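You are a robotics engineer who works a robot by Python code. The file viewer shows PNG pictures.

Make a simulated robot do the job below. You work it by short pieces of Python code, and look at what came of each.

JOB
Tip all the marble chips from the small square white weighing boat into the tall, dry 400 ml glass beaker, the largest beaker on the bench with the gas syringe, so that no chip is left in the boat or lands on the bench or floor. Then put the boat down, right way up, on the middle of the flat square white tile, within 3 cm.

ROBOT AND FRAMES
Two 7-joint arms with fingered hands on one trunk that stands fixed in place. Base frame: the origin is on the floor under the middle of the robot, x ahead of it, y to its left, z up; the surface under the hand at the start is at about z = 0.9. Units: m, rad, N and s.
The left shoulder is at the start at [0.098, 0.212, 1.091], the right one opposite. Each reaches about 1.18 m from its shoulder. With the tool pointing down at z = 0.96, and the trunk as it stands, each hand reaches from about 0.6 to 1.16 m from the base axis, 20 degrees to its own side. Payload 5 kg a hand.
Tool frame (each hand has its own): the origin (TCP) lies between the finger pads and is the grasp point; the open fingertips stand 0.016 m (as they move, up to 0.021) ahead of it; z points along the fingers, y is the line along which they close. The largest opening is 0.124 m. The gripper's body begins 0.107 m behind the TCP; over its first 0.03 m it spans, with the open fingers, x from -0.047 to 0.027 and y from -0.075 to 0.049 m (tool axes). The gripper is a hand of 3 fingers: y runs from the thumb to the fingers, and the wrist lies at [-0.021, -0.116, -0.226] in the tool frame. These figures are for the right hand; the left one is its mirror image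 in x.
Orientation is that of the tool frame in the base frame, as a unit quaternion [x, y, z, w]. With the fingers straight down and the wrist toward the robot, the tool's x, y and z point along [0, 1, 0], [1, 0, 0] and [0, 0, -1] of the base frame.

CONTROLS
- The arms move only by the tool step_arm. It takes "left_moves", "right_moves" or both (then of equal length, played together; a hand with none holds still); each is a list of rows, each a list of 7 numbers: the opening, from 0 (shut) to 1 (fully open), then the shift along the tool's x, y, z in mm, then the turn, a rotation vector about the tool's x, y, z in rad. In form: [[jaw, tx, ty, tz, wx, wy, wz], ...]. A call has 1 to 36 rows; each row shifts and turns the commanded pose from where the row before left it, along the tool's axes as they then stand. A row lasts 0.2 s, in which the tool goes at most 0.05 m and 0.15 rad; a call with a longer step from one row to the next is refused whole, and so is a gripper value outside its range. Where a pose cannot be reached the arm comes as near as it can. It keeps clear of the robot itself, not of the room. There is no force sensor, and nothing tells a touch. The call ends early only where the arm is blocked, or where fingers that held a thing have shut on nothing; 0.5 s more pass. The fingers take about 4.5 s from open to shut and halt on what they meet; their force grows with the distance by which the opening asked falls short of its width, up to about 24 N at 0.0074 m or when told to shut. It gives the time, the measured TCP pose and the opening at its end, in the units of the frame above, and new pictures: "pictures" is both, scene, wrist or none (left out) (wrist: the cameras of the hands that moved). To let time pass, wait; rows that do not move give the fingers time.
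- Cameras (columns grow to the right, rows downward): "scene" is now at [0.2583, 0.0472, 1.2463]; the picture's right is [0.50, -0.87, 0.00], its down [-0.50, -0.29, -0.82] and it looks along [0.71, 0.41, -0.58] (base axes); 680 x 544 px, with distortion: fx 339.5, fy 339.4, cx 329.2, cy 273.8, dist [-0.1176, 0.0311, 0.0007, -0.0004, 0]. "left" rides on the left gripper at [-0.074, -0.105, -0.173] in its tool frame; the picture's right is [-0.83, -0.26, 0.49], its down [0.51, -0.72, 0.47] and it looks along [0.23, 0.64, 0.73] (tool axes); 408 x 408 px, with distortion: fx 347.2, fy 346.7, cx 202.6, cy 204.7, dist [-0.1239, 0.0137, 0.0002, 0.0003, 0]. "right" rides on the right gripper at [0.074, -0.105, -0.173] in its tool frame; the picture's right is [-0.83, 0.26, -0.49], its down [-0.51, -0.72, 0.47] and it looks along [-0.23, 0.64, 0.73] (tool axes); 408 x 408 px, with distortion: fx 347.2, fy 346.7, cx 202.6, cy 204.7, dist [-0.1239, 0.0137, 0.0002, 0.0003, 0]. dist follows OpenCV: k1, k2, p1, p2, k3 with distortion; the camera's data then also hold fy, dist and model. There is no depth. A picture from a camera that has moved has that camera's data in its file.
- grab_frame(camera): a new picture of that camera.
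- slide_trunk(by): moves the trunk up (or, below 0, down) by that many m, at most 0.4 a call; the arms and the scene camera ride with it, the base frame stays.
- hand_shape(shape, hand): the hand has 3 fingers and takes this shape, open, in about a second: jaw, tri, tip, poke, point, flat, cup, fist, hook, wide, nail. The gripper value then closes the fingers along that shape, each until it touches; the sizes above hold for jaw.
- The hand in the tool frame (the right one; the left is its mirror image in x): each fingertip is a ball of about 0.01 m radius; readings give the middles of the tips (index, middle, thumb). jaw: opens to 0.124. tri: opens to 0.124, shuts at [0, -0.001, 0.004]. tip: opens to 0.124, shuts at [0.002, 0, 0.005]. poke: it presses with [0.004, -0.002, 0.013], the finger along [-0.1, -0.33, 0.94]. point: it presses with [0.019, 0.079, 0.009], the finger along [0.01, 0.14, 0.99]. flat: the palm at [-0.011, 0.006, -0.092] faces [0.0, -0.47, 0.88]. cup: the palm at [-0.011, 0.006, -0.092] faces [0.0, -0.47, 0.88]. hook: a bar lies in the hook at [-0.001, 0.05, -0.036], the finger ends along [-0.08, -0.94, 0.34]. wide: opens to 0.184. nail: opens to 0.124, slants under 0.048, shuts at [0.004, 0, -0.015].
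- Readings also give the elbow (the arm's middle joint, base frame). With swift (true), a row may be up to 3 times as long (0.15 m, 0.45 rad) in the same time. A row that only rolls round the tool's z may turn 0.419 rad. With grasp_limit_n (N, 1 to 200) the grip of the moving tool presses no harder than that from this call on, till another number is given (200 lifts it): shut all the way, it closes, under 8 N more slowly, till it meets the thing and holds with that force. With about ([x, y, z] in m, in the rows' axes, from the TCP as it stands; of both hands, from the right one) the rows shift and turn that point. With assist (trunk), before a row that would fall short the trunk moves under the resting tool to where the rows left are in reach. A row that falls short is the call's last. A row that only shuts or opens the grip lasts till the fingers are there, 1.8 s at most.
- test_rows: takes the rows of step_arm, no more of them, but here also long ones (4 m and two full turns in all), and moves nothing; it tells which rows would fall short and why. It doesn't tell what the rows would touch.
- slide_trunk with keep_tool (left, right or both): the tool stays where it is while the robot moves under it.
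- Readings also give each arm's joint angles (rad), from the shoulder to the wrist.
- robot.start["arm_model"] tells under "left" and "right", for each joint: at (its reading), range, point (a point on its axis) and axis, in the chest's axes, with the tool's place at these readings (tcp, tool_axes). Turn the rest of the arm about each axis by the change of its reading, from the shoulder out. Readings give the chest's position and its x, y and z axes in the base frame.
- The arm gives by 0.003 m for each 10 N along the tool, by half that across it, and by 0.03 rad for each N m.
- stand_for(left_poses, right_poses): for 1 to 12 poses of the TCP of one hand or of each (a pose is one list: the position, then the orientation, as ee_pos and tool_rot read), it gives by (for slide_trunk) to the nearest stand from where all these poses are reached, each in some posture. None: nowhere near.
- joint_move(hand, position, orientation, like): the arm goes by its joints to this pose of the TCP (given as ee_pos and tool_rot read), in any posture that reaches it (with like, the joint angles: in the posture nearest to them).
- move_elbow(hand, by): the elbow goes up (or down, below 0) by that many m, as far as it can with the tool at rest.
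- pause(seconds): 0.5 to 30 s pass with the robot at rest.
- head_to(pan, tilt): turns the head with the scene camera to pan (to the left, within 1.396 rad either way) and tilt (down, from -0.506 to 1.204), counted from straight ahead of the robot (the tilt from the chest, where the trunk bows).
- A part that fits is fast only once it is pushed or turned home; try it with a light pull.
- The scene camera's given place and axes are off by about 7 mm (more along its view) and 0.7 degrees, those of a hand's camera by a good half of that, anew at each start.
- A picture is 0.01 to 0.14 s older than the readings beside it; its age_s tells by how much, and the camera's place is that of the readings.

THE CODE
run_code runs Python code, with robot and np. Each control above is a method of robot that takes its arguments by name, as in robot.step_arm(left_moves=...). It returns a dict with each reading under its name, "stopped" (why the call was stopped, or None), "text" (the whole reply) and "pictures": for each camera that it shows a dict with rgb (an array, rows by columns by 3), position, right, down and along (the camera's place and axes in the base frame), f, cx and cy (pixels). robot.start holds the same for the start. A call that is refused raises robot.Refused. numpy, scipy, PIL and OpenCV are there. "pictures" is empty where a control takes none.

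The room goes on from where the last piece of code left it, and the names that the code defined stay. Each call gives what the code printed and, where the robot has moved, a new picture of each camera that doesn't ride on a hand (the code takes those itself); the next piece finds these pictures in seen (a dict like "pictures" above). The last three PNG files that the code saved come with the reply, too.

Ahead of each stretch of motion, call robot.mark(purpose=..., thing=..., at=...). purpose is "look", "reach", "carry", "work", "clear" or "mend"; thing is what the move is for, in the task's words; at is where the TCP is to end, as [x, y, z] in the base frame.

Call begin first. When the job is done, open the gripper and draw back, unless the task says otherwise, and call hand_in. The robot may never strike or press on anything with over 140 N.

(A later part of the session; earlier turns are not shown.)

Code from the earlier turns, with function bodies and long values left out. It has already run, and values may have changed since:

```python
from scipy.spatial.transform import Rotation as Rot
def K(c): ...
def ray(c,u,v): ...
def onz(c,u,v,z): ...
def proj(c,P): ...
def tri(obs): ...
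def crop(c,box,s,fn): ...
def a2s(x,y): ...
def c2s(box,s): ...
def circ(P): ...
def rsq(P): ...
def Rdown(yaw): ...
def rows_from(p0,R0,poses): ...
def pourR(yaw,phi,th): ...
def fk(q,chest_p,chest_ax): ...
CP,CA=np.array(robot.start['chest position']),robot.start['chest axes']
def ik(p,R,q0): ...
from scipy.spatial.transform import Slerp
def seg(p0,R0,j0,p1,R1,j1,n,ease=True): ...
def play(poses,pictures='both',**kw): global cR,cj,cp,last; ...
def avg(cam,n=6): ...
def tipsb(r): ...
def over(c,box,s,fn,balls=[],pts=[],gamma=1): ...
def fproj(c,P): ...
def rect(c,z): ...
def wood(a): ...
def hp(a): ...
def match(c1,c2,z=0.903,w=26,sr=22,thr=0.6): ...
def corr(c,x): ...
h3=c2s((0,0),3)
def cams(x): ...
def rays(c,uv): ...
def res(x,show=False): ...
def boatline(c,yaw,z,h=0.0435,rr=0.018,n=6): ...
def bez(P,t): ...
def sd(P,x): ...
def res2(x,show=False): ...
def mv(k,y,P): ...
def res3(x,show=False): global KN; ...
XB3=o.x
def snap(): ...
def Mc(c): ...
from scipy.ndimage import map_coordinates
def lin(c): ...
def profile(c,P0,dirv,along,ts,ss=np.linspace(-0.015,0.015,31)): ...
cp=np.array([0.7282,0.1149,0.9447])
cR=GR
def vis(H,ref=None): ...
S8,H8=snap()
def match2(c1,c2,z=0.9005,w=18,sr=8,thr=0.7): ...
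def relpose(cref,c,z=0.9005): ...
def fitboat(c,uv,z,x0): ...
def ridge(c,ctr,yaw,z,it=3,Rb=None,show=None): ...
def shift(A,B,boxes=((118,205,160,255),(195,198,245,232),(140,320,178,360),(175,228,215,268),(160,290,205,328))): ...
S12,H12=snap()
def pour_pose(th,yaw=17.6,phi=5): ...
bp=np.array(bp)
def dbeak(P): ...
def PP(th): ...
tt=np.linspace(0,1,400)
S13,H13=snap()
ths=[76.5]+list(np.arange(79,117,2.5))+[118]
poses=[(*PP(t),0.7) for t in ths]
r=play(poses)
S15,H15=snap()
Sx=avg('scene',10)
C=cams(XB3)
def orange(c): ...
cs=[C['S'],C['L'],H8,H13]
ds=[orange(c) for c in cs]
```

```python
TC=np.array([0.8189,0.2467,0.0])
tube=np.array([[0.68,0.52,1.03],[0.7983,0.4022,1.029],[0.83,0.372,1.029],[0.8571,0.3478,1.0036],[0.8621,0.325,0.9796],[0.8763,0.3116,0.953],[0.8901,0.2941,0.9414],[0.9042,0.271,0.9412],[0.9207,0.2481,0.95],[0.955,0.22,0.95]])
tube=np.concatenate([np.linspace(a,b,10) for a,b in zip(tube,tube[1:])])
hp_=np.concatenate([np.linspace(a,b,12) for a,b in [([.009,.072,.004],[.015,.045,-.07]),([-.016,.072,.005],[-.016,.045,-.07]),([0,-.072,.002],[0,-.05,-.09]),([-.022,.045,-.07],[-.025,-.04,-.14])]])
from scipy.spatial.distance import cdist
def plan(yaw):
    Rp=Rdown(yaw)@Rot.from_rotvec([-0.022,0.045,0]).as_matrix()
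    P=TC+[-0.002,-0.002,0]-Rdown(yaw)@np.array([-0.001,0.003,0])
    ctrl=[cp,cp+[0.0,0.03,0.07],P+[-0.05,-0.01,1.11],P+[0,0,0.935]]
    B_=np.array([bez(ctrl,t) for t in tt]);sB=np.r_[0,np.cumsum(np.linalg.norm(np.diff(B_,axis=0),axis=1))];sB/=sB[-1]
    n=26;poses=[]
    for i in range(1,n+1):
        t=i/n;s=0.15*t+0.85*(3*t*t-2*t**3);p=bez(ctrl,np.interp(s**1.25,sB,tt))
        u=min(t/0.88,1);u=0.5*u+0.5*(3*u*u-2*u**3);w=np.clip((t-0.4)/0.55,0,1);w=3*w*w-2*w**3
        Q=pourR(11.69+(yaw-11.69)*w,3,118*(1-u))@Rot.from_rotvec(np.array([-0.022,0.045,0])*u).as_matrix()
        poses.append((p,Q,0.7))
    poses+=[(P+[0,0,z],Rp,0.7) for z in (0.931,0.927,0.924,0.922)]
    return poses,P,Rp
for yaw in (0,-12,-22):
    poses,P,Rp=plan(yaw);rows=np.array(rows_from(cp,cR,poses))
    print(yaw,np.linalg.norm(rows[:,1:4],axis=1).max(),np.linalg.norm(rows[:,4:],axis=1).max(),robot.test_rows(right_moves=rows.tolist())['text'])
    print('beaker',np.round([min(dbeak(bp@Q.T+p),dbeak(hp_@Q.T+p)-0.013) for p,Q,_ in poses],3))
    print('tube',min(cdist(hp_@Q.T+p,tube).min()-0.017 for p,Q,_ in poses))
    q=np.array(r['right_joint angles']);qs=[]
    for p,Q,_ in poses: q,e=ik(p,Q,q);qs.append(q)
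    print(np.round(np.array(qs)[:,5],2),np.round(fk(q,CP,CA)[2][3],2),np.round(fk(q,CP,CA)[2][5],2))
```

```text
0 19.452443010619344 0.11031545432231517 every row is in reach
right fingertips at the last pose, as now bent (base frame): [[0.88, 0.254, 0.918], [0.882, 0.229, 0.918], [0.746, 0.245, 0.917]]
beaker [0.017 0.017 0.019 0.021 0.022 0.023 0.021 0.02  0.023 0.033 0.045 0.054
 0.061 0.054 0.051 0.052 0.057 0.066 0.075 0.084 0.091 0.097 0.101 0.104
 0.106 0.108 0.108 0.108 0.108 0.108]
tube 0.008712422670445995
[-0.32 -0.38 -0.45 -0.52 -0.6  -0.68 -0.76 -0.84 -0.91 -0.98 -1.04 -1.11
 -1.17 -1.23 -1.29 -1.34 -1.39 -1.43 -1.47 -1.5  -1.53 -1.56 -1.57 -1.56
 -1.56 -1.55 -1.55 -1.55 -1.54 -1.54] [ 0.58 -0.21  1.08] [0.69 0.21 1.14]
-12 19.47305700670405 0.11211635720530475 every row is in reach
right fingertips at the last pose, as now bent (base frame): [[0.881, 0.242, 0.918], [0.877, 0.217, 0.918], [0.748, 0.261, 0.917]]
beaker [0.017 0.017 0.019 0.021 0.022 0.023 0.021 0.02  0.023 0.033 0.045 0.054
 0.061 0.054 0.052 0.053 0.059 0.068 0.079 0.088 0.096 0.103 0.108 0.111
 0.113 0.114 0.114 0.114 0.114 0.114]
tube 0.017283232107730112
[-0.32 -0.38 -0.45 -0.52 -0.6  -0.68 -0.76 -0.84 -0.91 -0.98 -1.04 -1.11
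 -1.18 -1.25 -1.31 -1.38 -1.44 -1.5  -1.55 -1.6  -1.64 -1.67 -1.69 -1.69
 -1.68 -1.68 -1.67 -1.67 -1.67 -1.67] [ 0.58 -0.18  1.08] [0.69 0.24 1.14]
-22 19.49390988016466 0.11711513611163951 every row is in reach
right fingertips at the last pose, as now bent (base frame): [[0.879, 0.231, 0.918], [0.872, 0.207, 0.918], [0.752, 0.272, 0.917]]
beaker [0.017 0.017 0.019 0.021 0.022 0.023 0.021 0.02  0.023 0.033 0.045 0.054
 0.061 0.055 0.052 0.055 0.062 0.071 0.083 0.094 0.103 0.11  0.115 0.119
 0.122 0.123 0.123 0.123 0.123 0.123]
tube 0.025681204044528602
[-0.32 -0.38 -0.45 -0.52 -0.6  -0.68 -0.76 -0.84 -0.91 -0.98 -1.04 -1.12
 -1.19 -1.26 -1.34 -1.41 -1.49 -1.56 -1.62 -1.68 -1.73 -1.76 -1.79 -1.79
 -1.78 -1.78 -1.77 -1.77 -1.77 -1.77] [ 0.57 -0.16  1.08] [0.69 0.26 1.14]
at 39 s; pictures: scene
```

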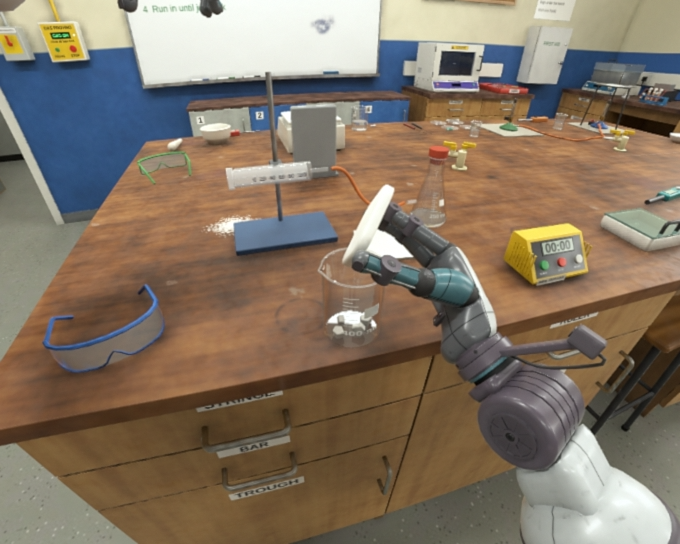

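```python
poses,P,Rp=plan(-11)
q=np.array(r['right_joint angles']);cb=[];ct=[]
for p,Q,_ in poses:
    q,e=ik(p,Q,q);pts=fk(q,CP,CA)[2];F=np.r_[np.linspace(pts[3],pts[4],8),np.linspace(pts[4],pts[5],15)]
    cb.append(dbeak(F));ct.append(np.hypot(np.maximum((0.693-F[:,0]-F[:,1])/1.414,0),np.maximum(F[:,2]-0.9,0)).min())
print(np.round(cb,2),np.round(ct,2));assert min(cb)>0.11 and min(ct)>0.11
robot.mark(purpose='carry',thing='weighing boat onto the white tile',at=list(map(float,P+[0,0,0.921])))
r=play(poses);r16=r
S16,H16=snap()
over(S16,(310,180,450,355),6,'a.png',gamma=1.6)
over(H16,(0,0,408,408),3,'b.png',gamma=1.6)
print(shift(H12,H16))
```

```text
[0.2  0.21 0.21 0.21 0.21 0.22 0.22 0.23 0.23 0.24 0.24 0.25 0.25 0.25
 0.24 0.23 0.23 0.21 0.2  0.19 0.18 0.17 0.16 0.15 0.15 0.15 0.14 0.14
 0.14 0.14] [0.15 0.16 0.17 0.18 0.19 0.21 0.22 0.23 0.24 0.25 0.26 0.26 0.27 0.27
 0.27 0.27 0.27 0.26 0.26 0.25 0.25 0.24 0.23 0.23 0.22 0.22 0.22 0.21
 0.21 0.21]
stopped None t 45.9
pos [0.8155, 0.2467, 0.9217] err [ 0.0014  0.0004 -0.0003] rot err [ 0.0005 -0.0032  0.0006]
right_grip_width 0.1146
right_fingertips [[0.0095, 0.0655, 0.0064], [-0.0157, 0.0673, 0.0056], [-0.0002, -0.0705, 0.0037]]
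right_joint angles [2.176, 0.017, -1.435, 1.412, 0.859, -1.648, 1.522]
right_elbow [0.5752, -0.1843, 1.0908]
chest position [0.0815, -0.0005, 1.1046]
tips base [[0.8818 0.2437 0.9171]
 [0.8787 0.2186 0.9169]
 [0.7464 0.2602 0.9165]]
[[99.0, 99.0], [-0.16, 0.43], [3.14, -5.03], [99.0, 99.0], [-4.79, 4.24]]
at 46 s; pictures: scene, a.png, b.png
```

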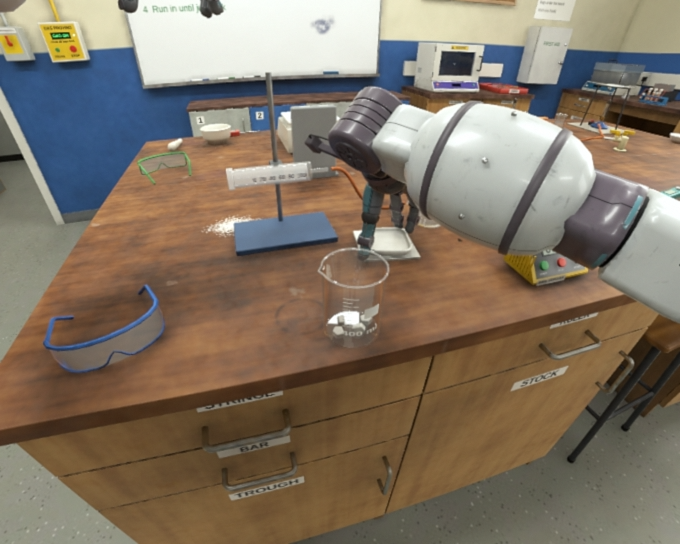

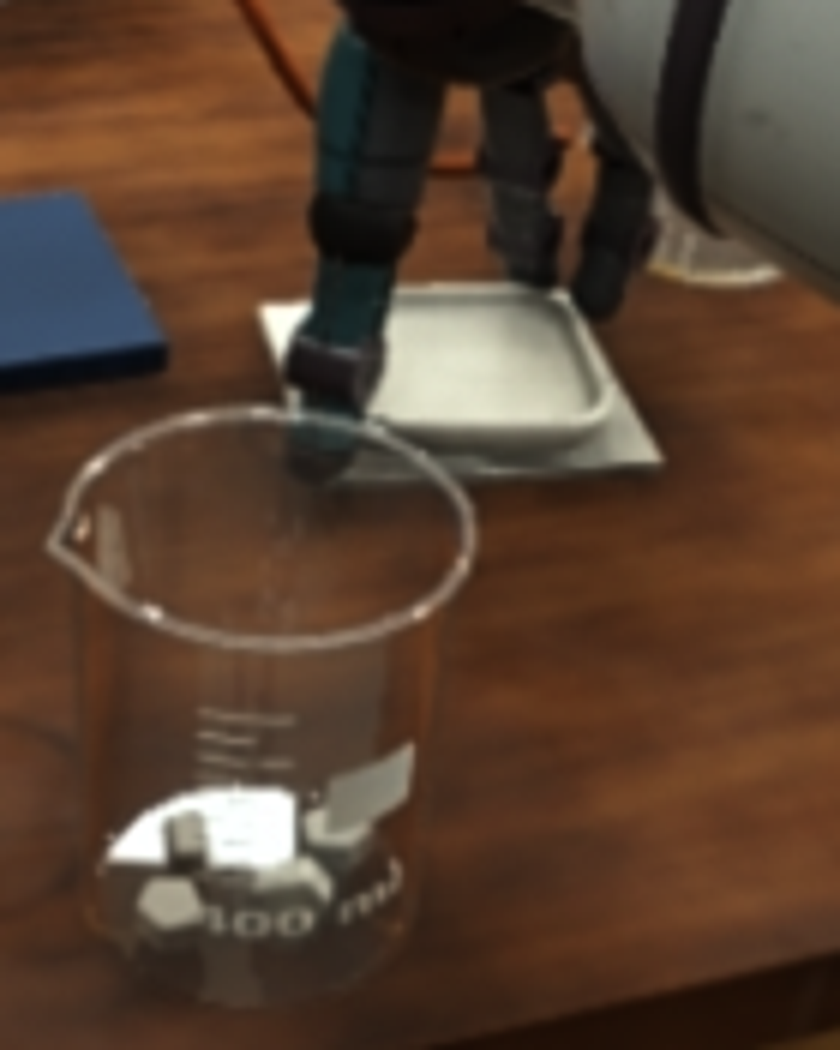

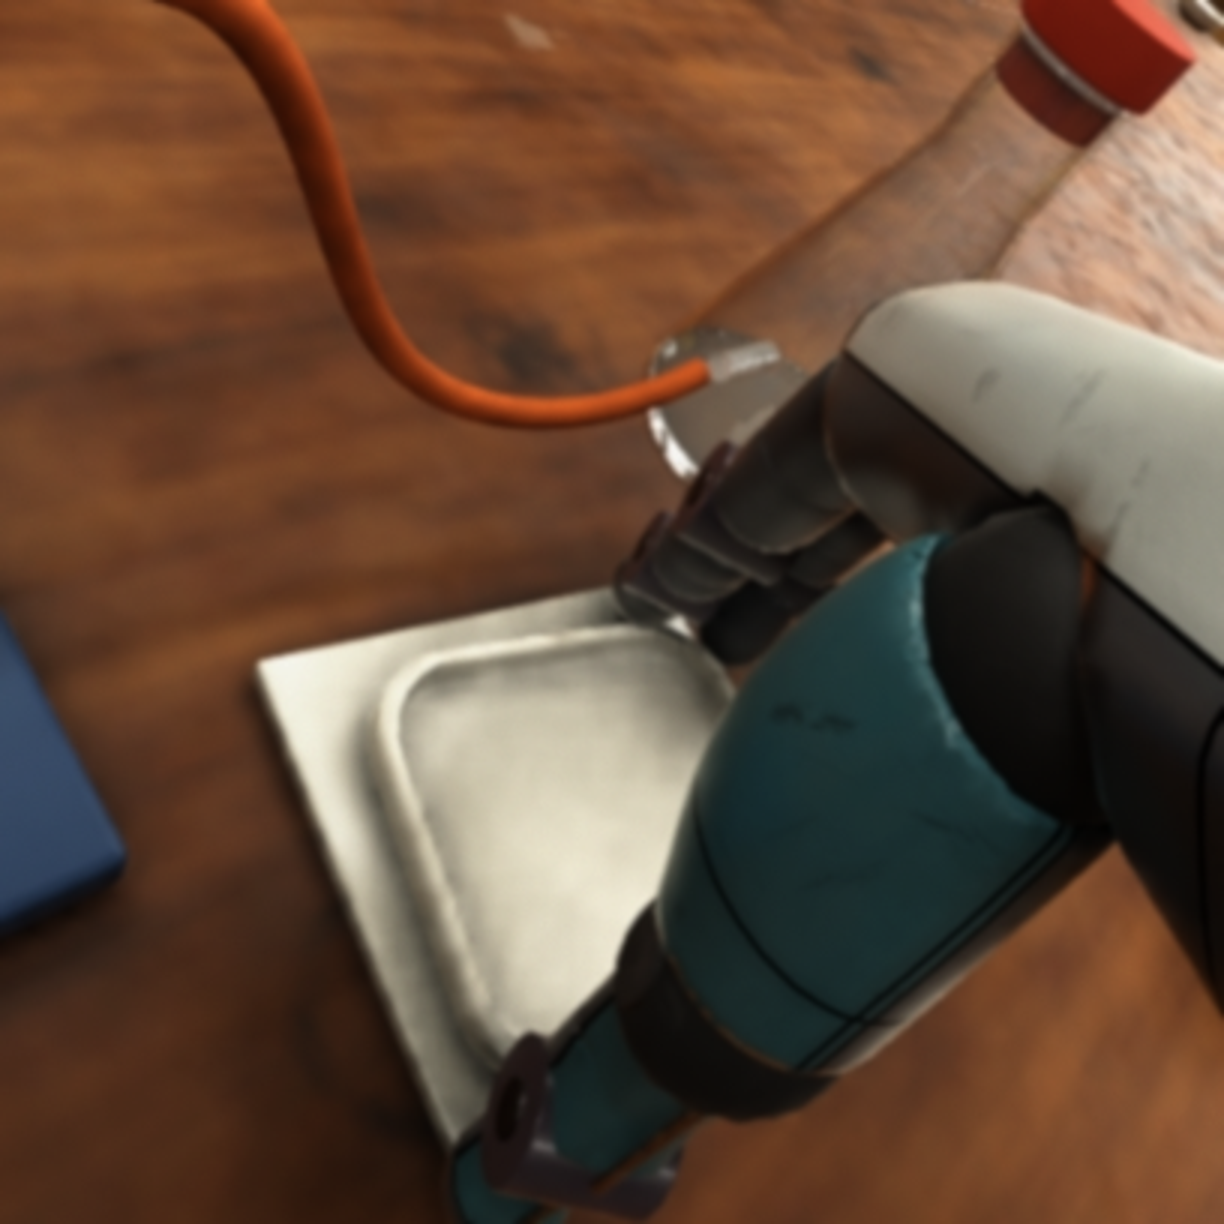

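```python
robot.mark(purpose='clear',thing='weighing boat',at=[0.77,0.06,1.13])
r=play([(P+[0,0,0.9208],Rp,0.7),(P+[0,0,0.9208],Rp,1.0),(P+[0,0,0.9208],Rp,1.0)],pictures='none')
if r['right_grip_width']>0.12:
    ctrl=[P+[0,0,0.95],P+[0,0,1.06],np.array([0.77,0.06,1.13])];sl=Slerp([0,1],Rot.from_matrix([Rp,Rdown(15)]))
    poses=[(P+[0,0,z],Rp,1.0) for z in (0.924,0.93,0.938,0.95)]+[(bez(ctrl,t),sl(t*t).as_matrix(),1.0) for t in (0.09,0.2,0.33,0.46,0.59,0.71,0.82,0.91,0.97,1)]
    r=play(poses)
S17,H17=snap()
over(S17,(305,205,445,355),7,'a.png',gamma=2.0)
over(H17,(0,0,408,408),3,'b.png',gamma=1.6)
```

```text
stopped None t 47.4
pos [0.8149, 0.2474, 0.9209] err [0.0008 0.0011 0.0001] rot err [ 0.0005 -0.0032  0.0006]
right_grip_width 0.1156
right_fingertips [[0.0086, 0.0709, 0.0038], [-0.0152, 0.072, 0.0052], [0.0001, -0.0729, 0.0025]]
right_joint angles [2.175, 0.017, -1.435, 1.412, 0.857, -1.648, 1.522]
right_elbow [0.5752, -0.1843, 1.0908]
chest position [0.0815, -0.0005, 1.1045]
tips base [[0.8862 0.2424 0.919 ]
 [0.8828 0.2189 0.9166]
 [0.7435 0.2616 0.9168]]
at 51 s; pictures: scene, a.png, b.png
```

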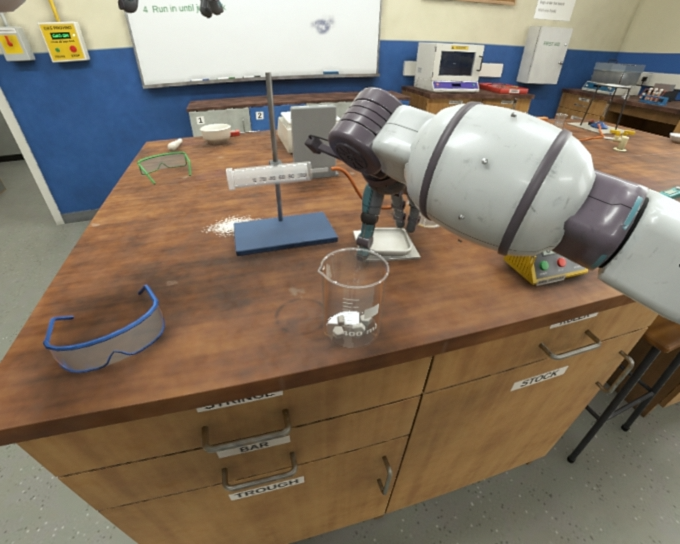

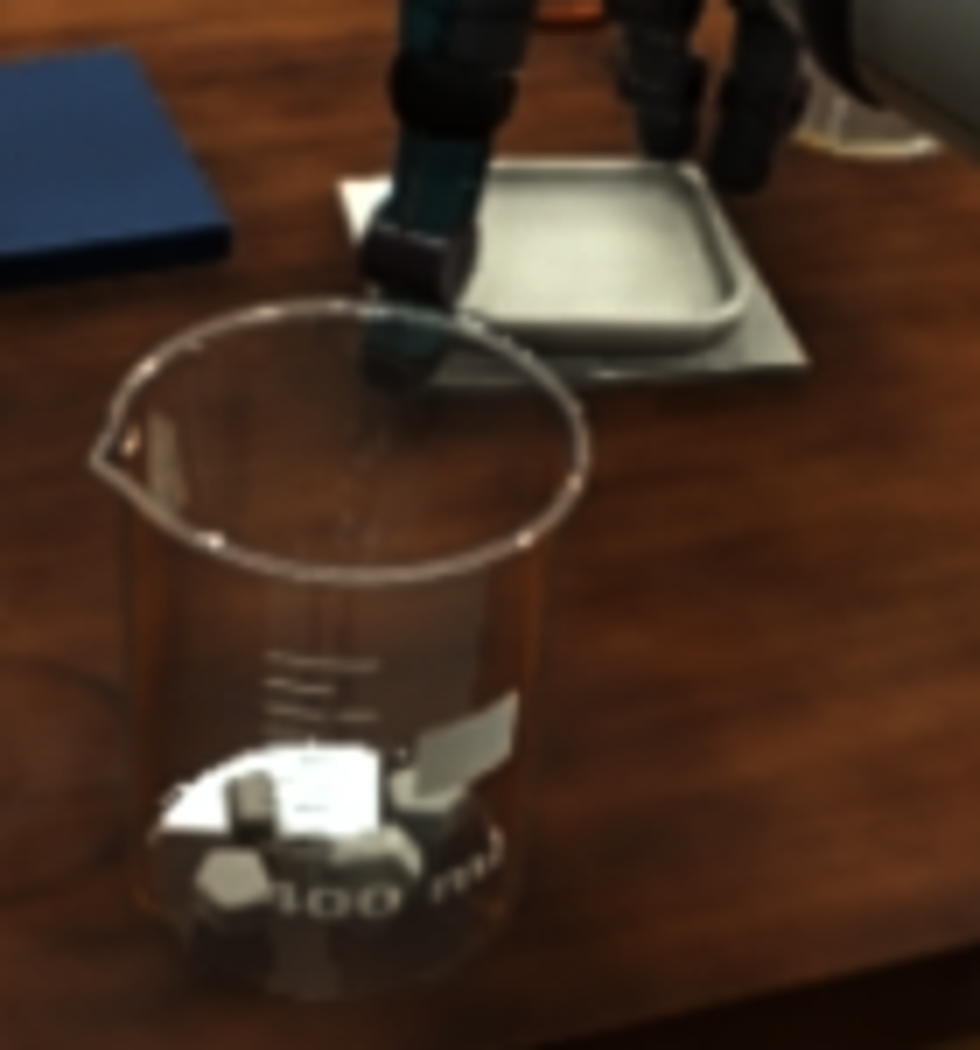

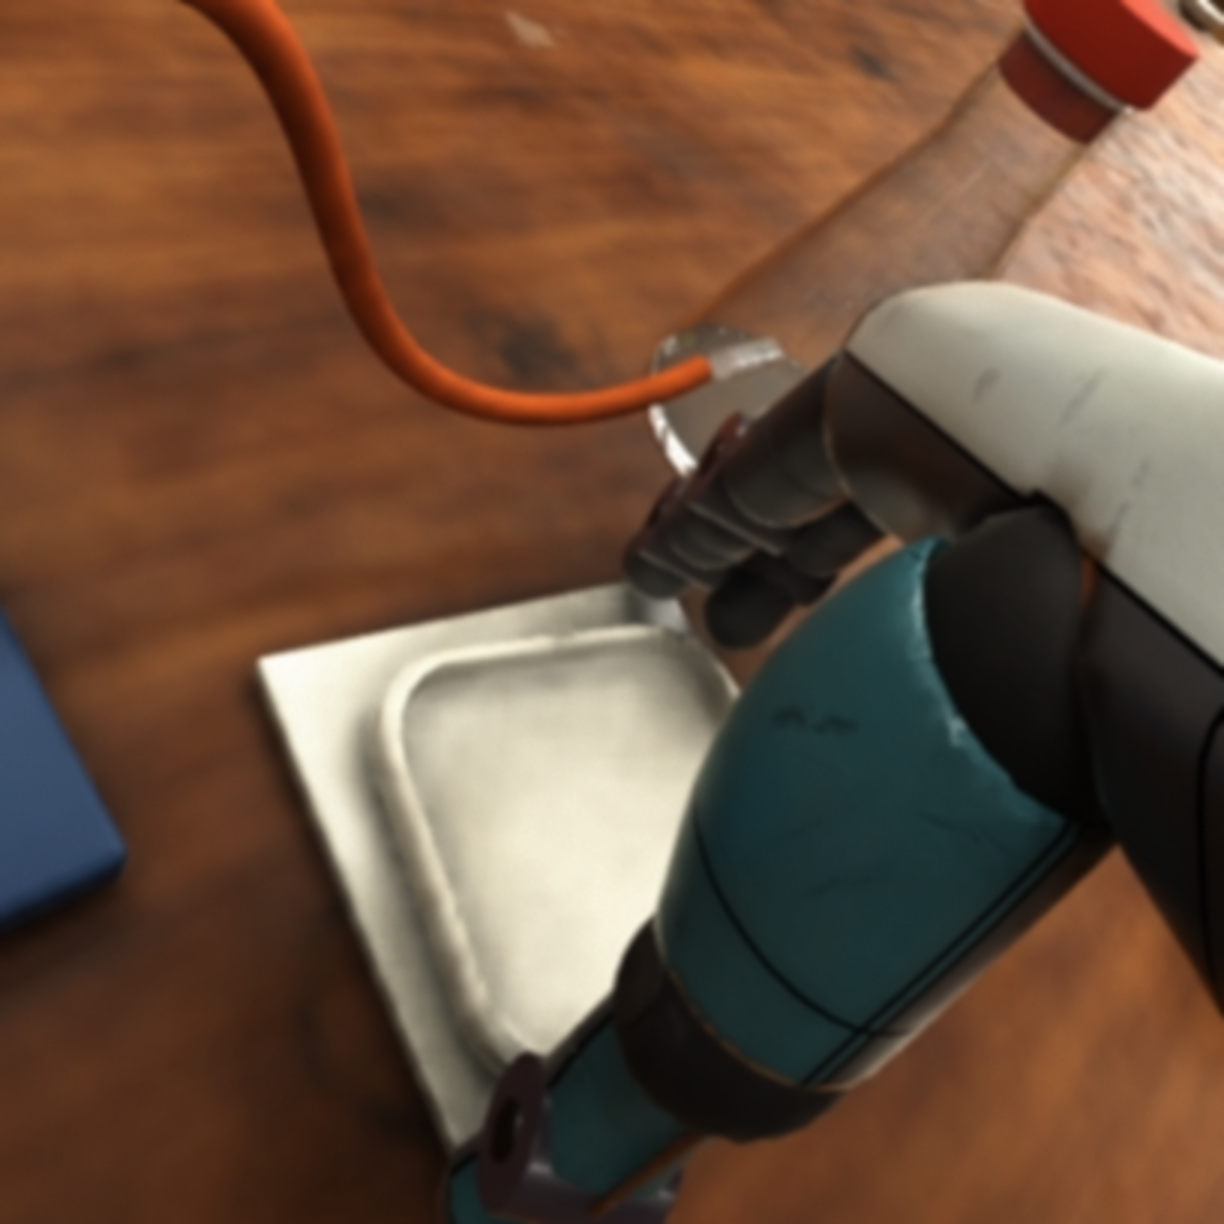

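```python
ctrl=[P+[0,0,0.95],P+[0,0,1.06],np.array([0.77,0.06,1.13])];sl=Slerp([0,1],Rot.from_matrix([Rp,Rdown(15)]))
poses=[(P+[0,0,z],Rp,1.0) for z in (0.924,0.93,0.938,0.95)]+[(bez(ctrl,t),sl(t*t).as_matrix(),1.0) for t in (0.09,0.2,0.33,0.46,0.59,0.71,0.82,0.91,0.97,1)]
r=play(poses)
S18,H18=snap()
over(S18,(305,205,445,355),7,'a.png',gamma=2.2,pts=boatline(TC,-58,0.916,0.0428,0.018))
over(H18,(0,0,408,408),3,'b.png',gamma=1.6)
```

```text
stopped None t 56.0
pos [0.7714, 0.0625, 1.1291] err [ 0.0014  0.0025 -0.0009] rot err [-0.0008 -0.0044 -0.002 ]
right_grip_width 0.1151
right_fingertips [[0.0086, 0.0709, 0.0038], [-0.0152, 0.072, 0.0052], [-0.0002, -0.0722, 0.0014]]
right_joint angles [2.339, 0.408, -1.178, 1.693, 1.203, -1.646, 0.942]
right_elbow [0.5451, -0.371, 1.1675]
chest position [0.0827, 0.0004, 1.1024]
tips base [[0.8376 0.0893 1.1253]
 [0.8449 0.0666 1.124 ]
 [0.7018 0.0435 1.1276]]
at 60 s; pictures: scene, a.png, b.png
```

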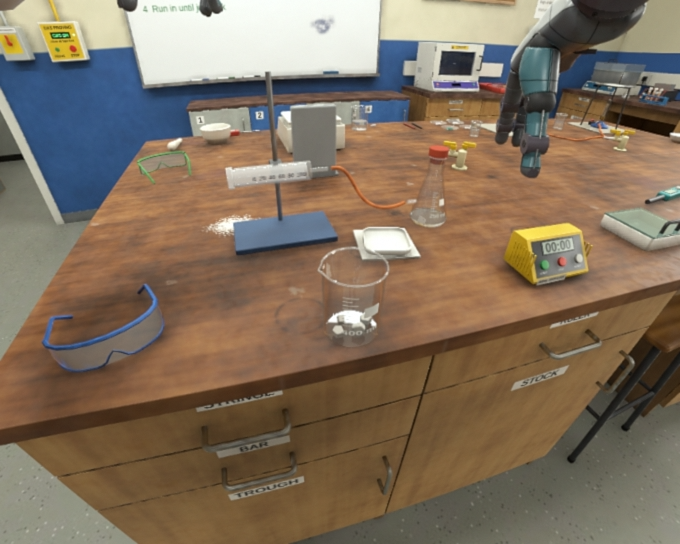

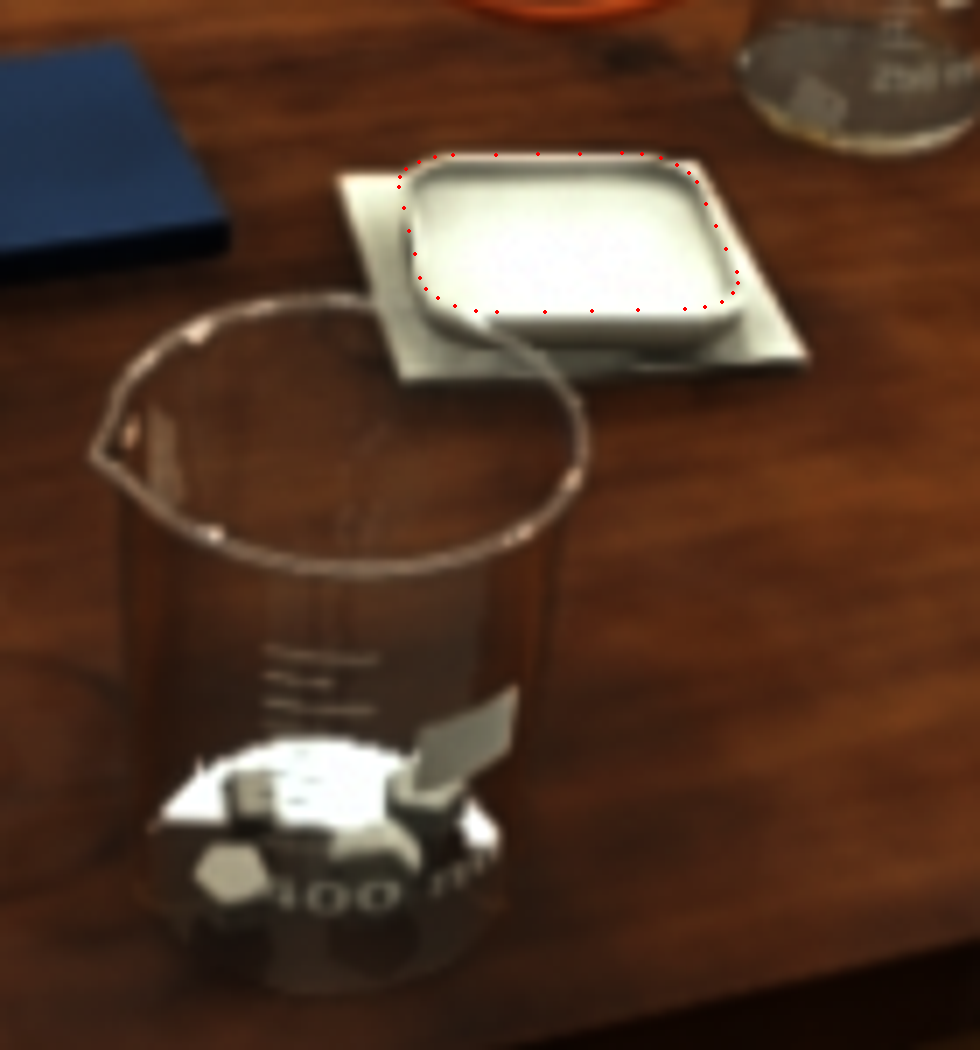

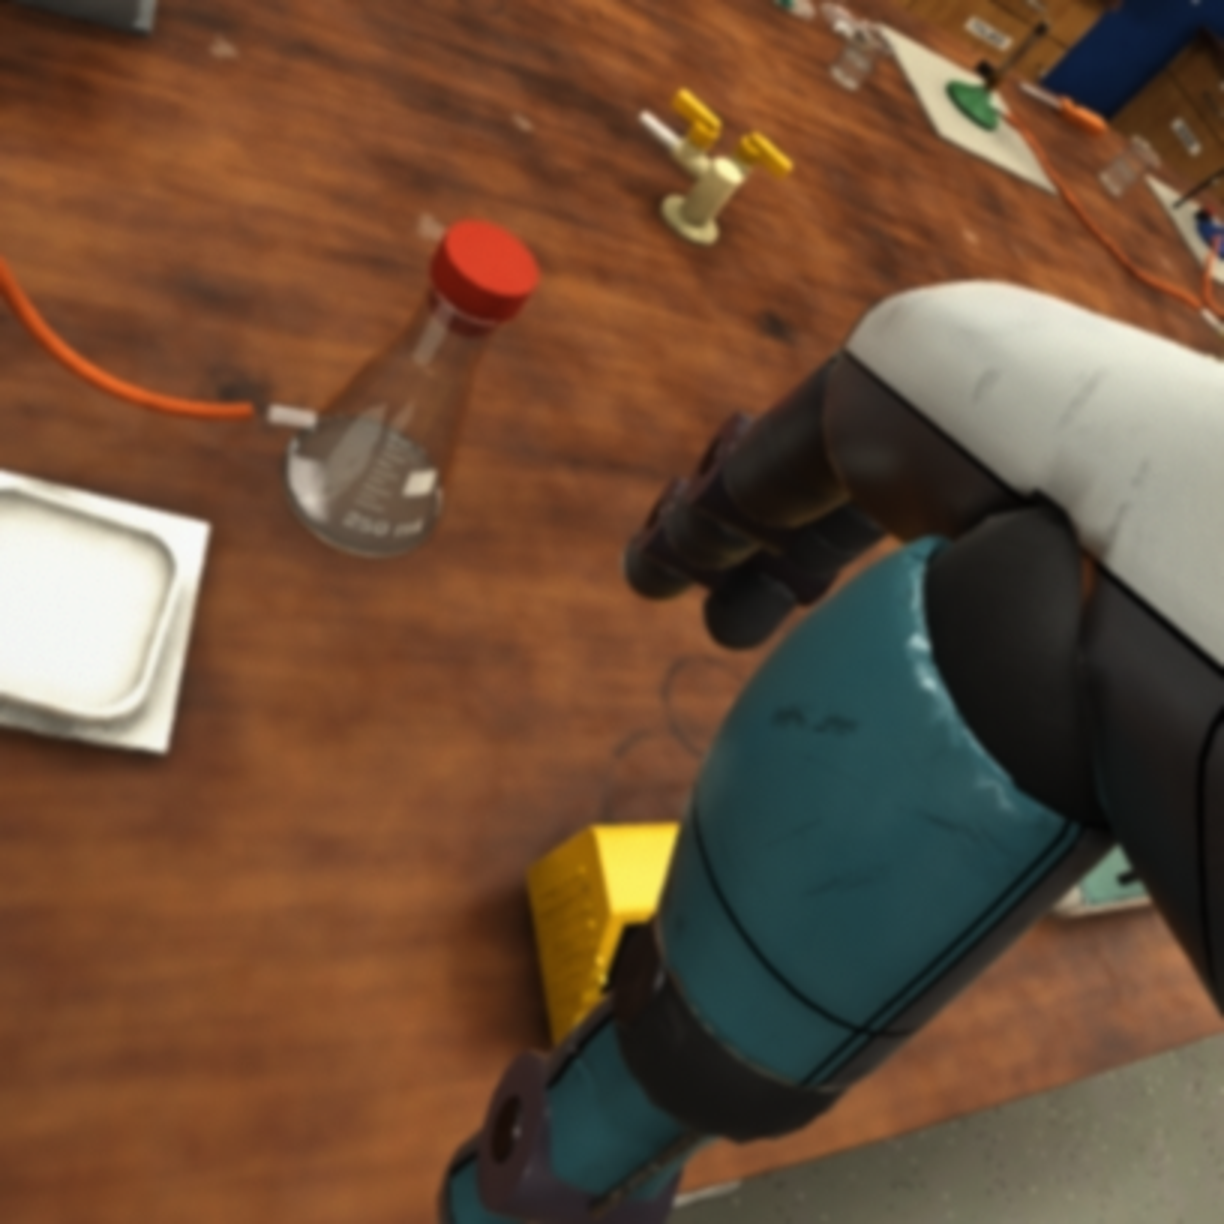

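Request:
hand_in()

```text
Handed in.
```

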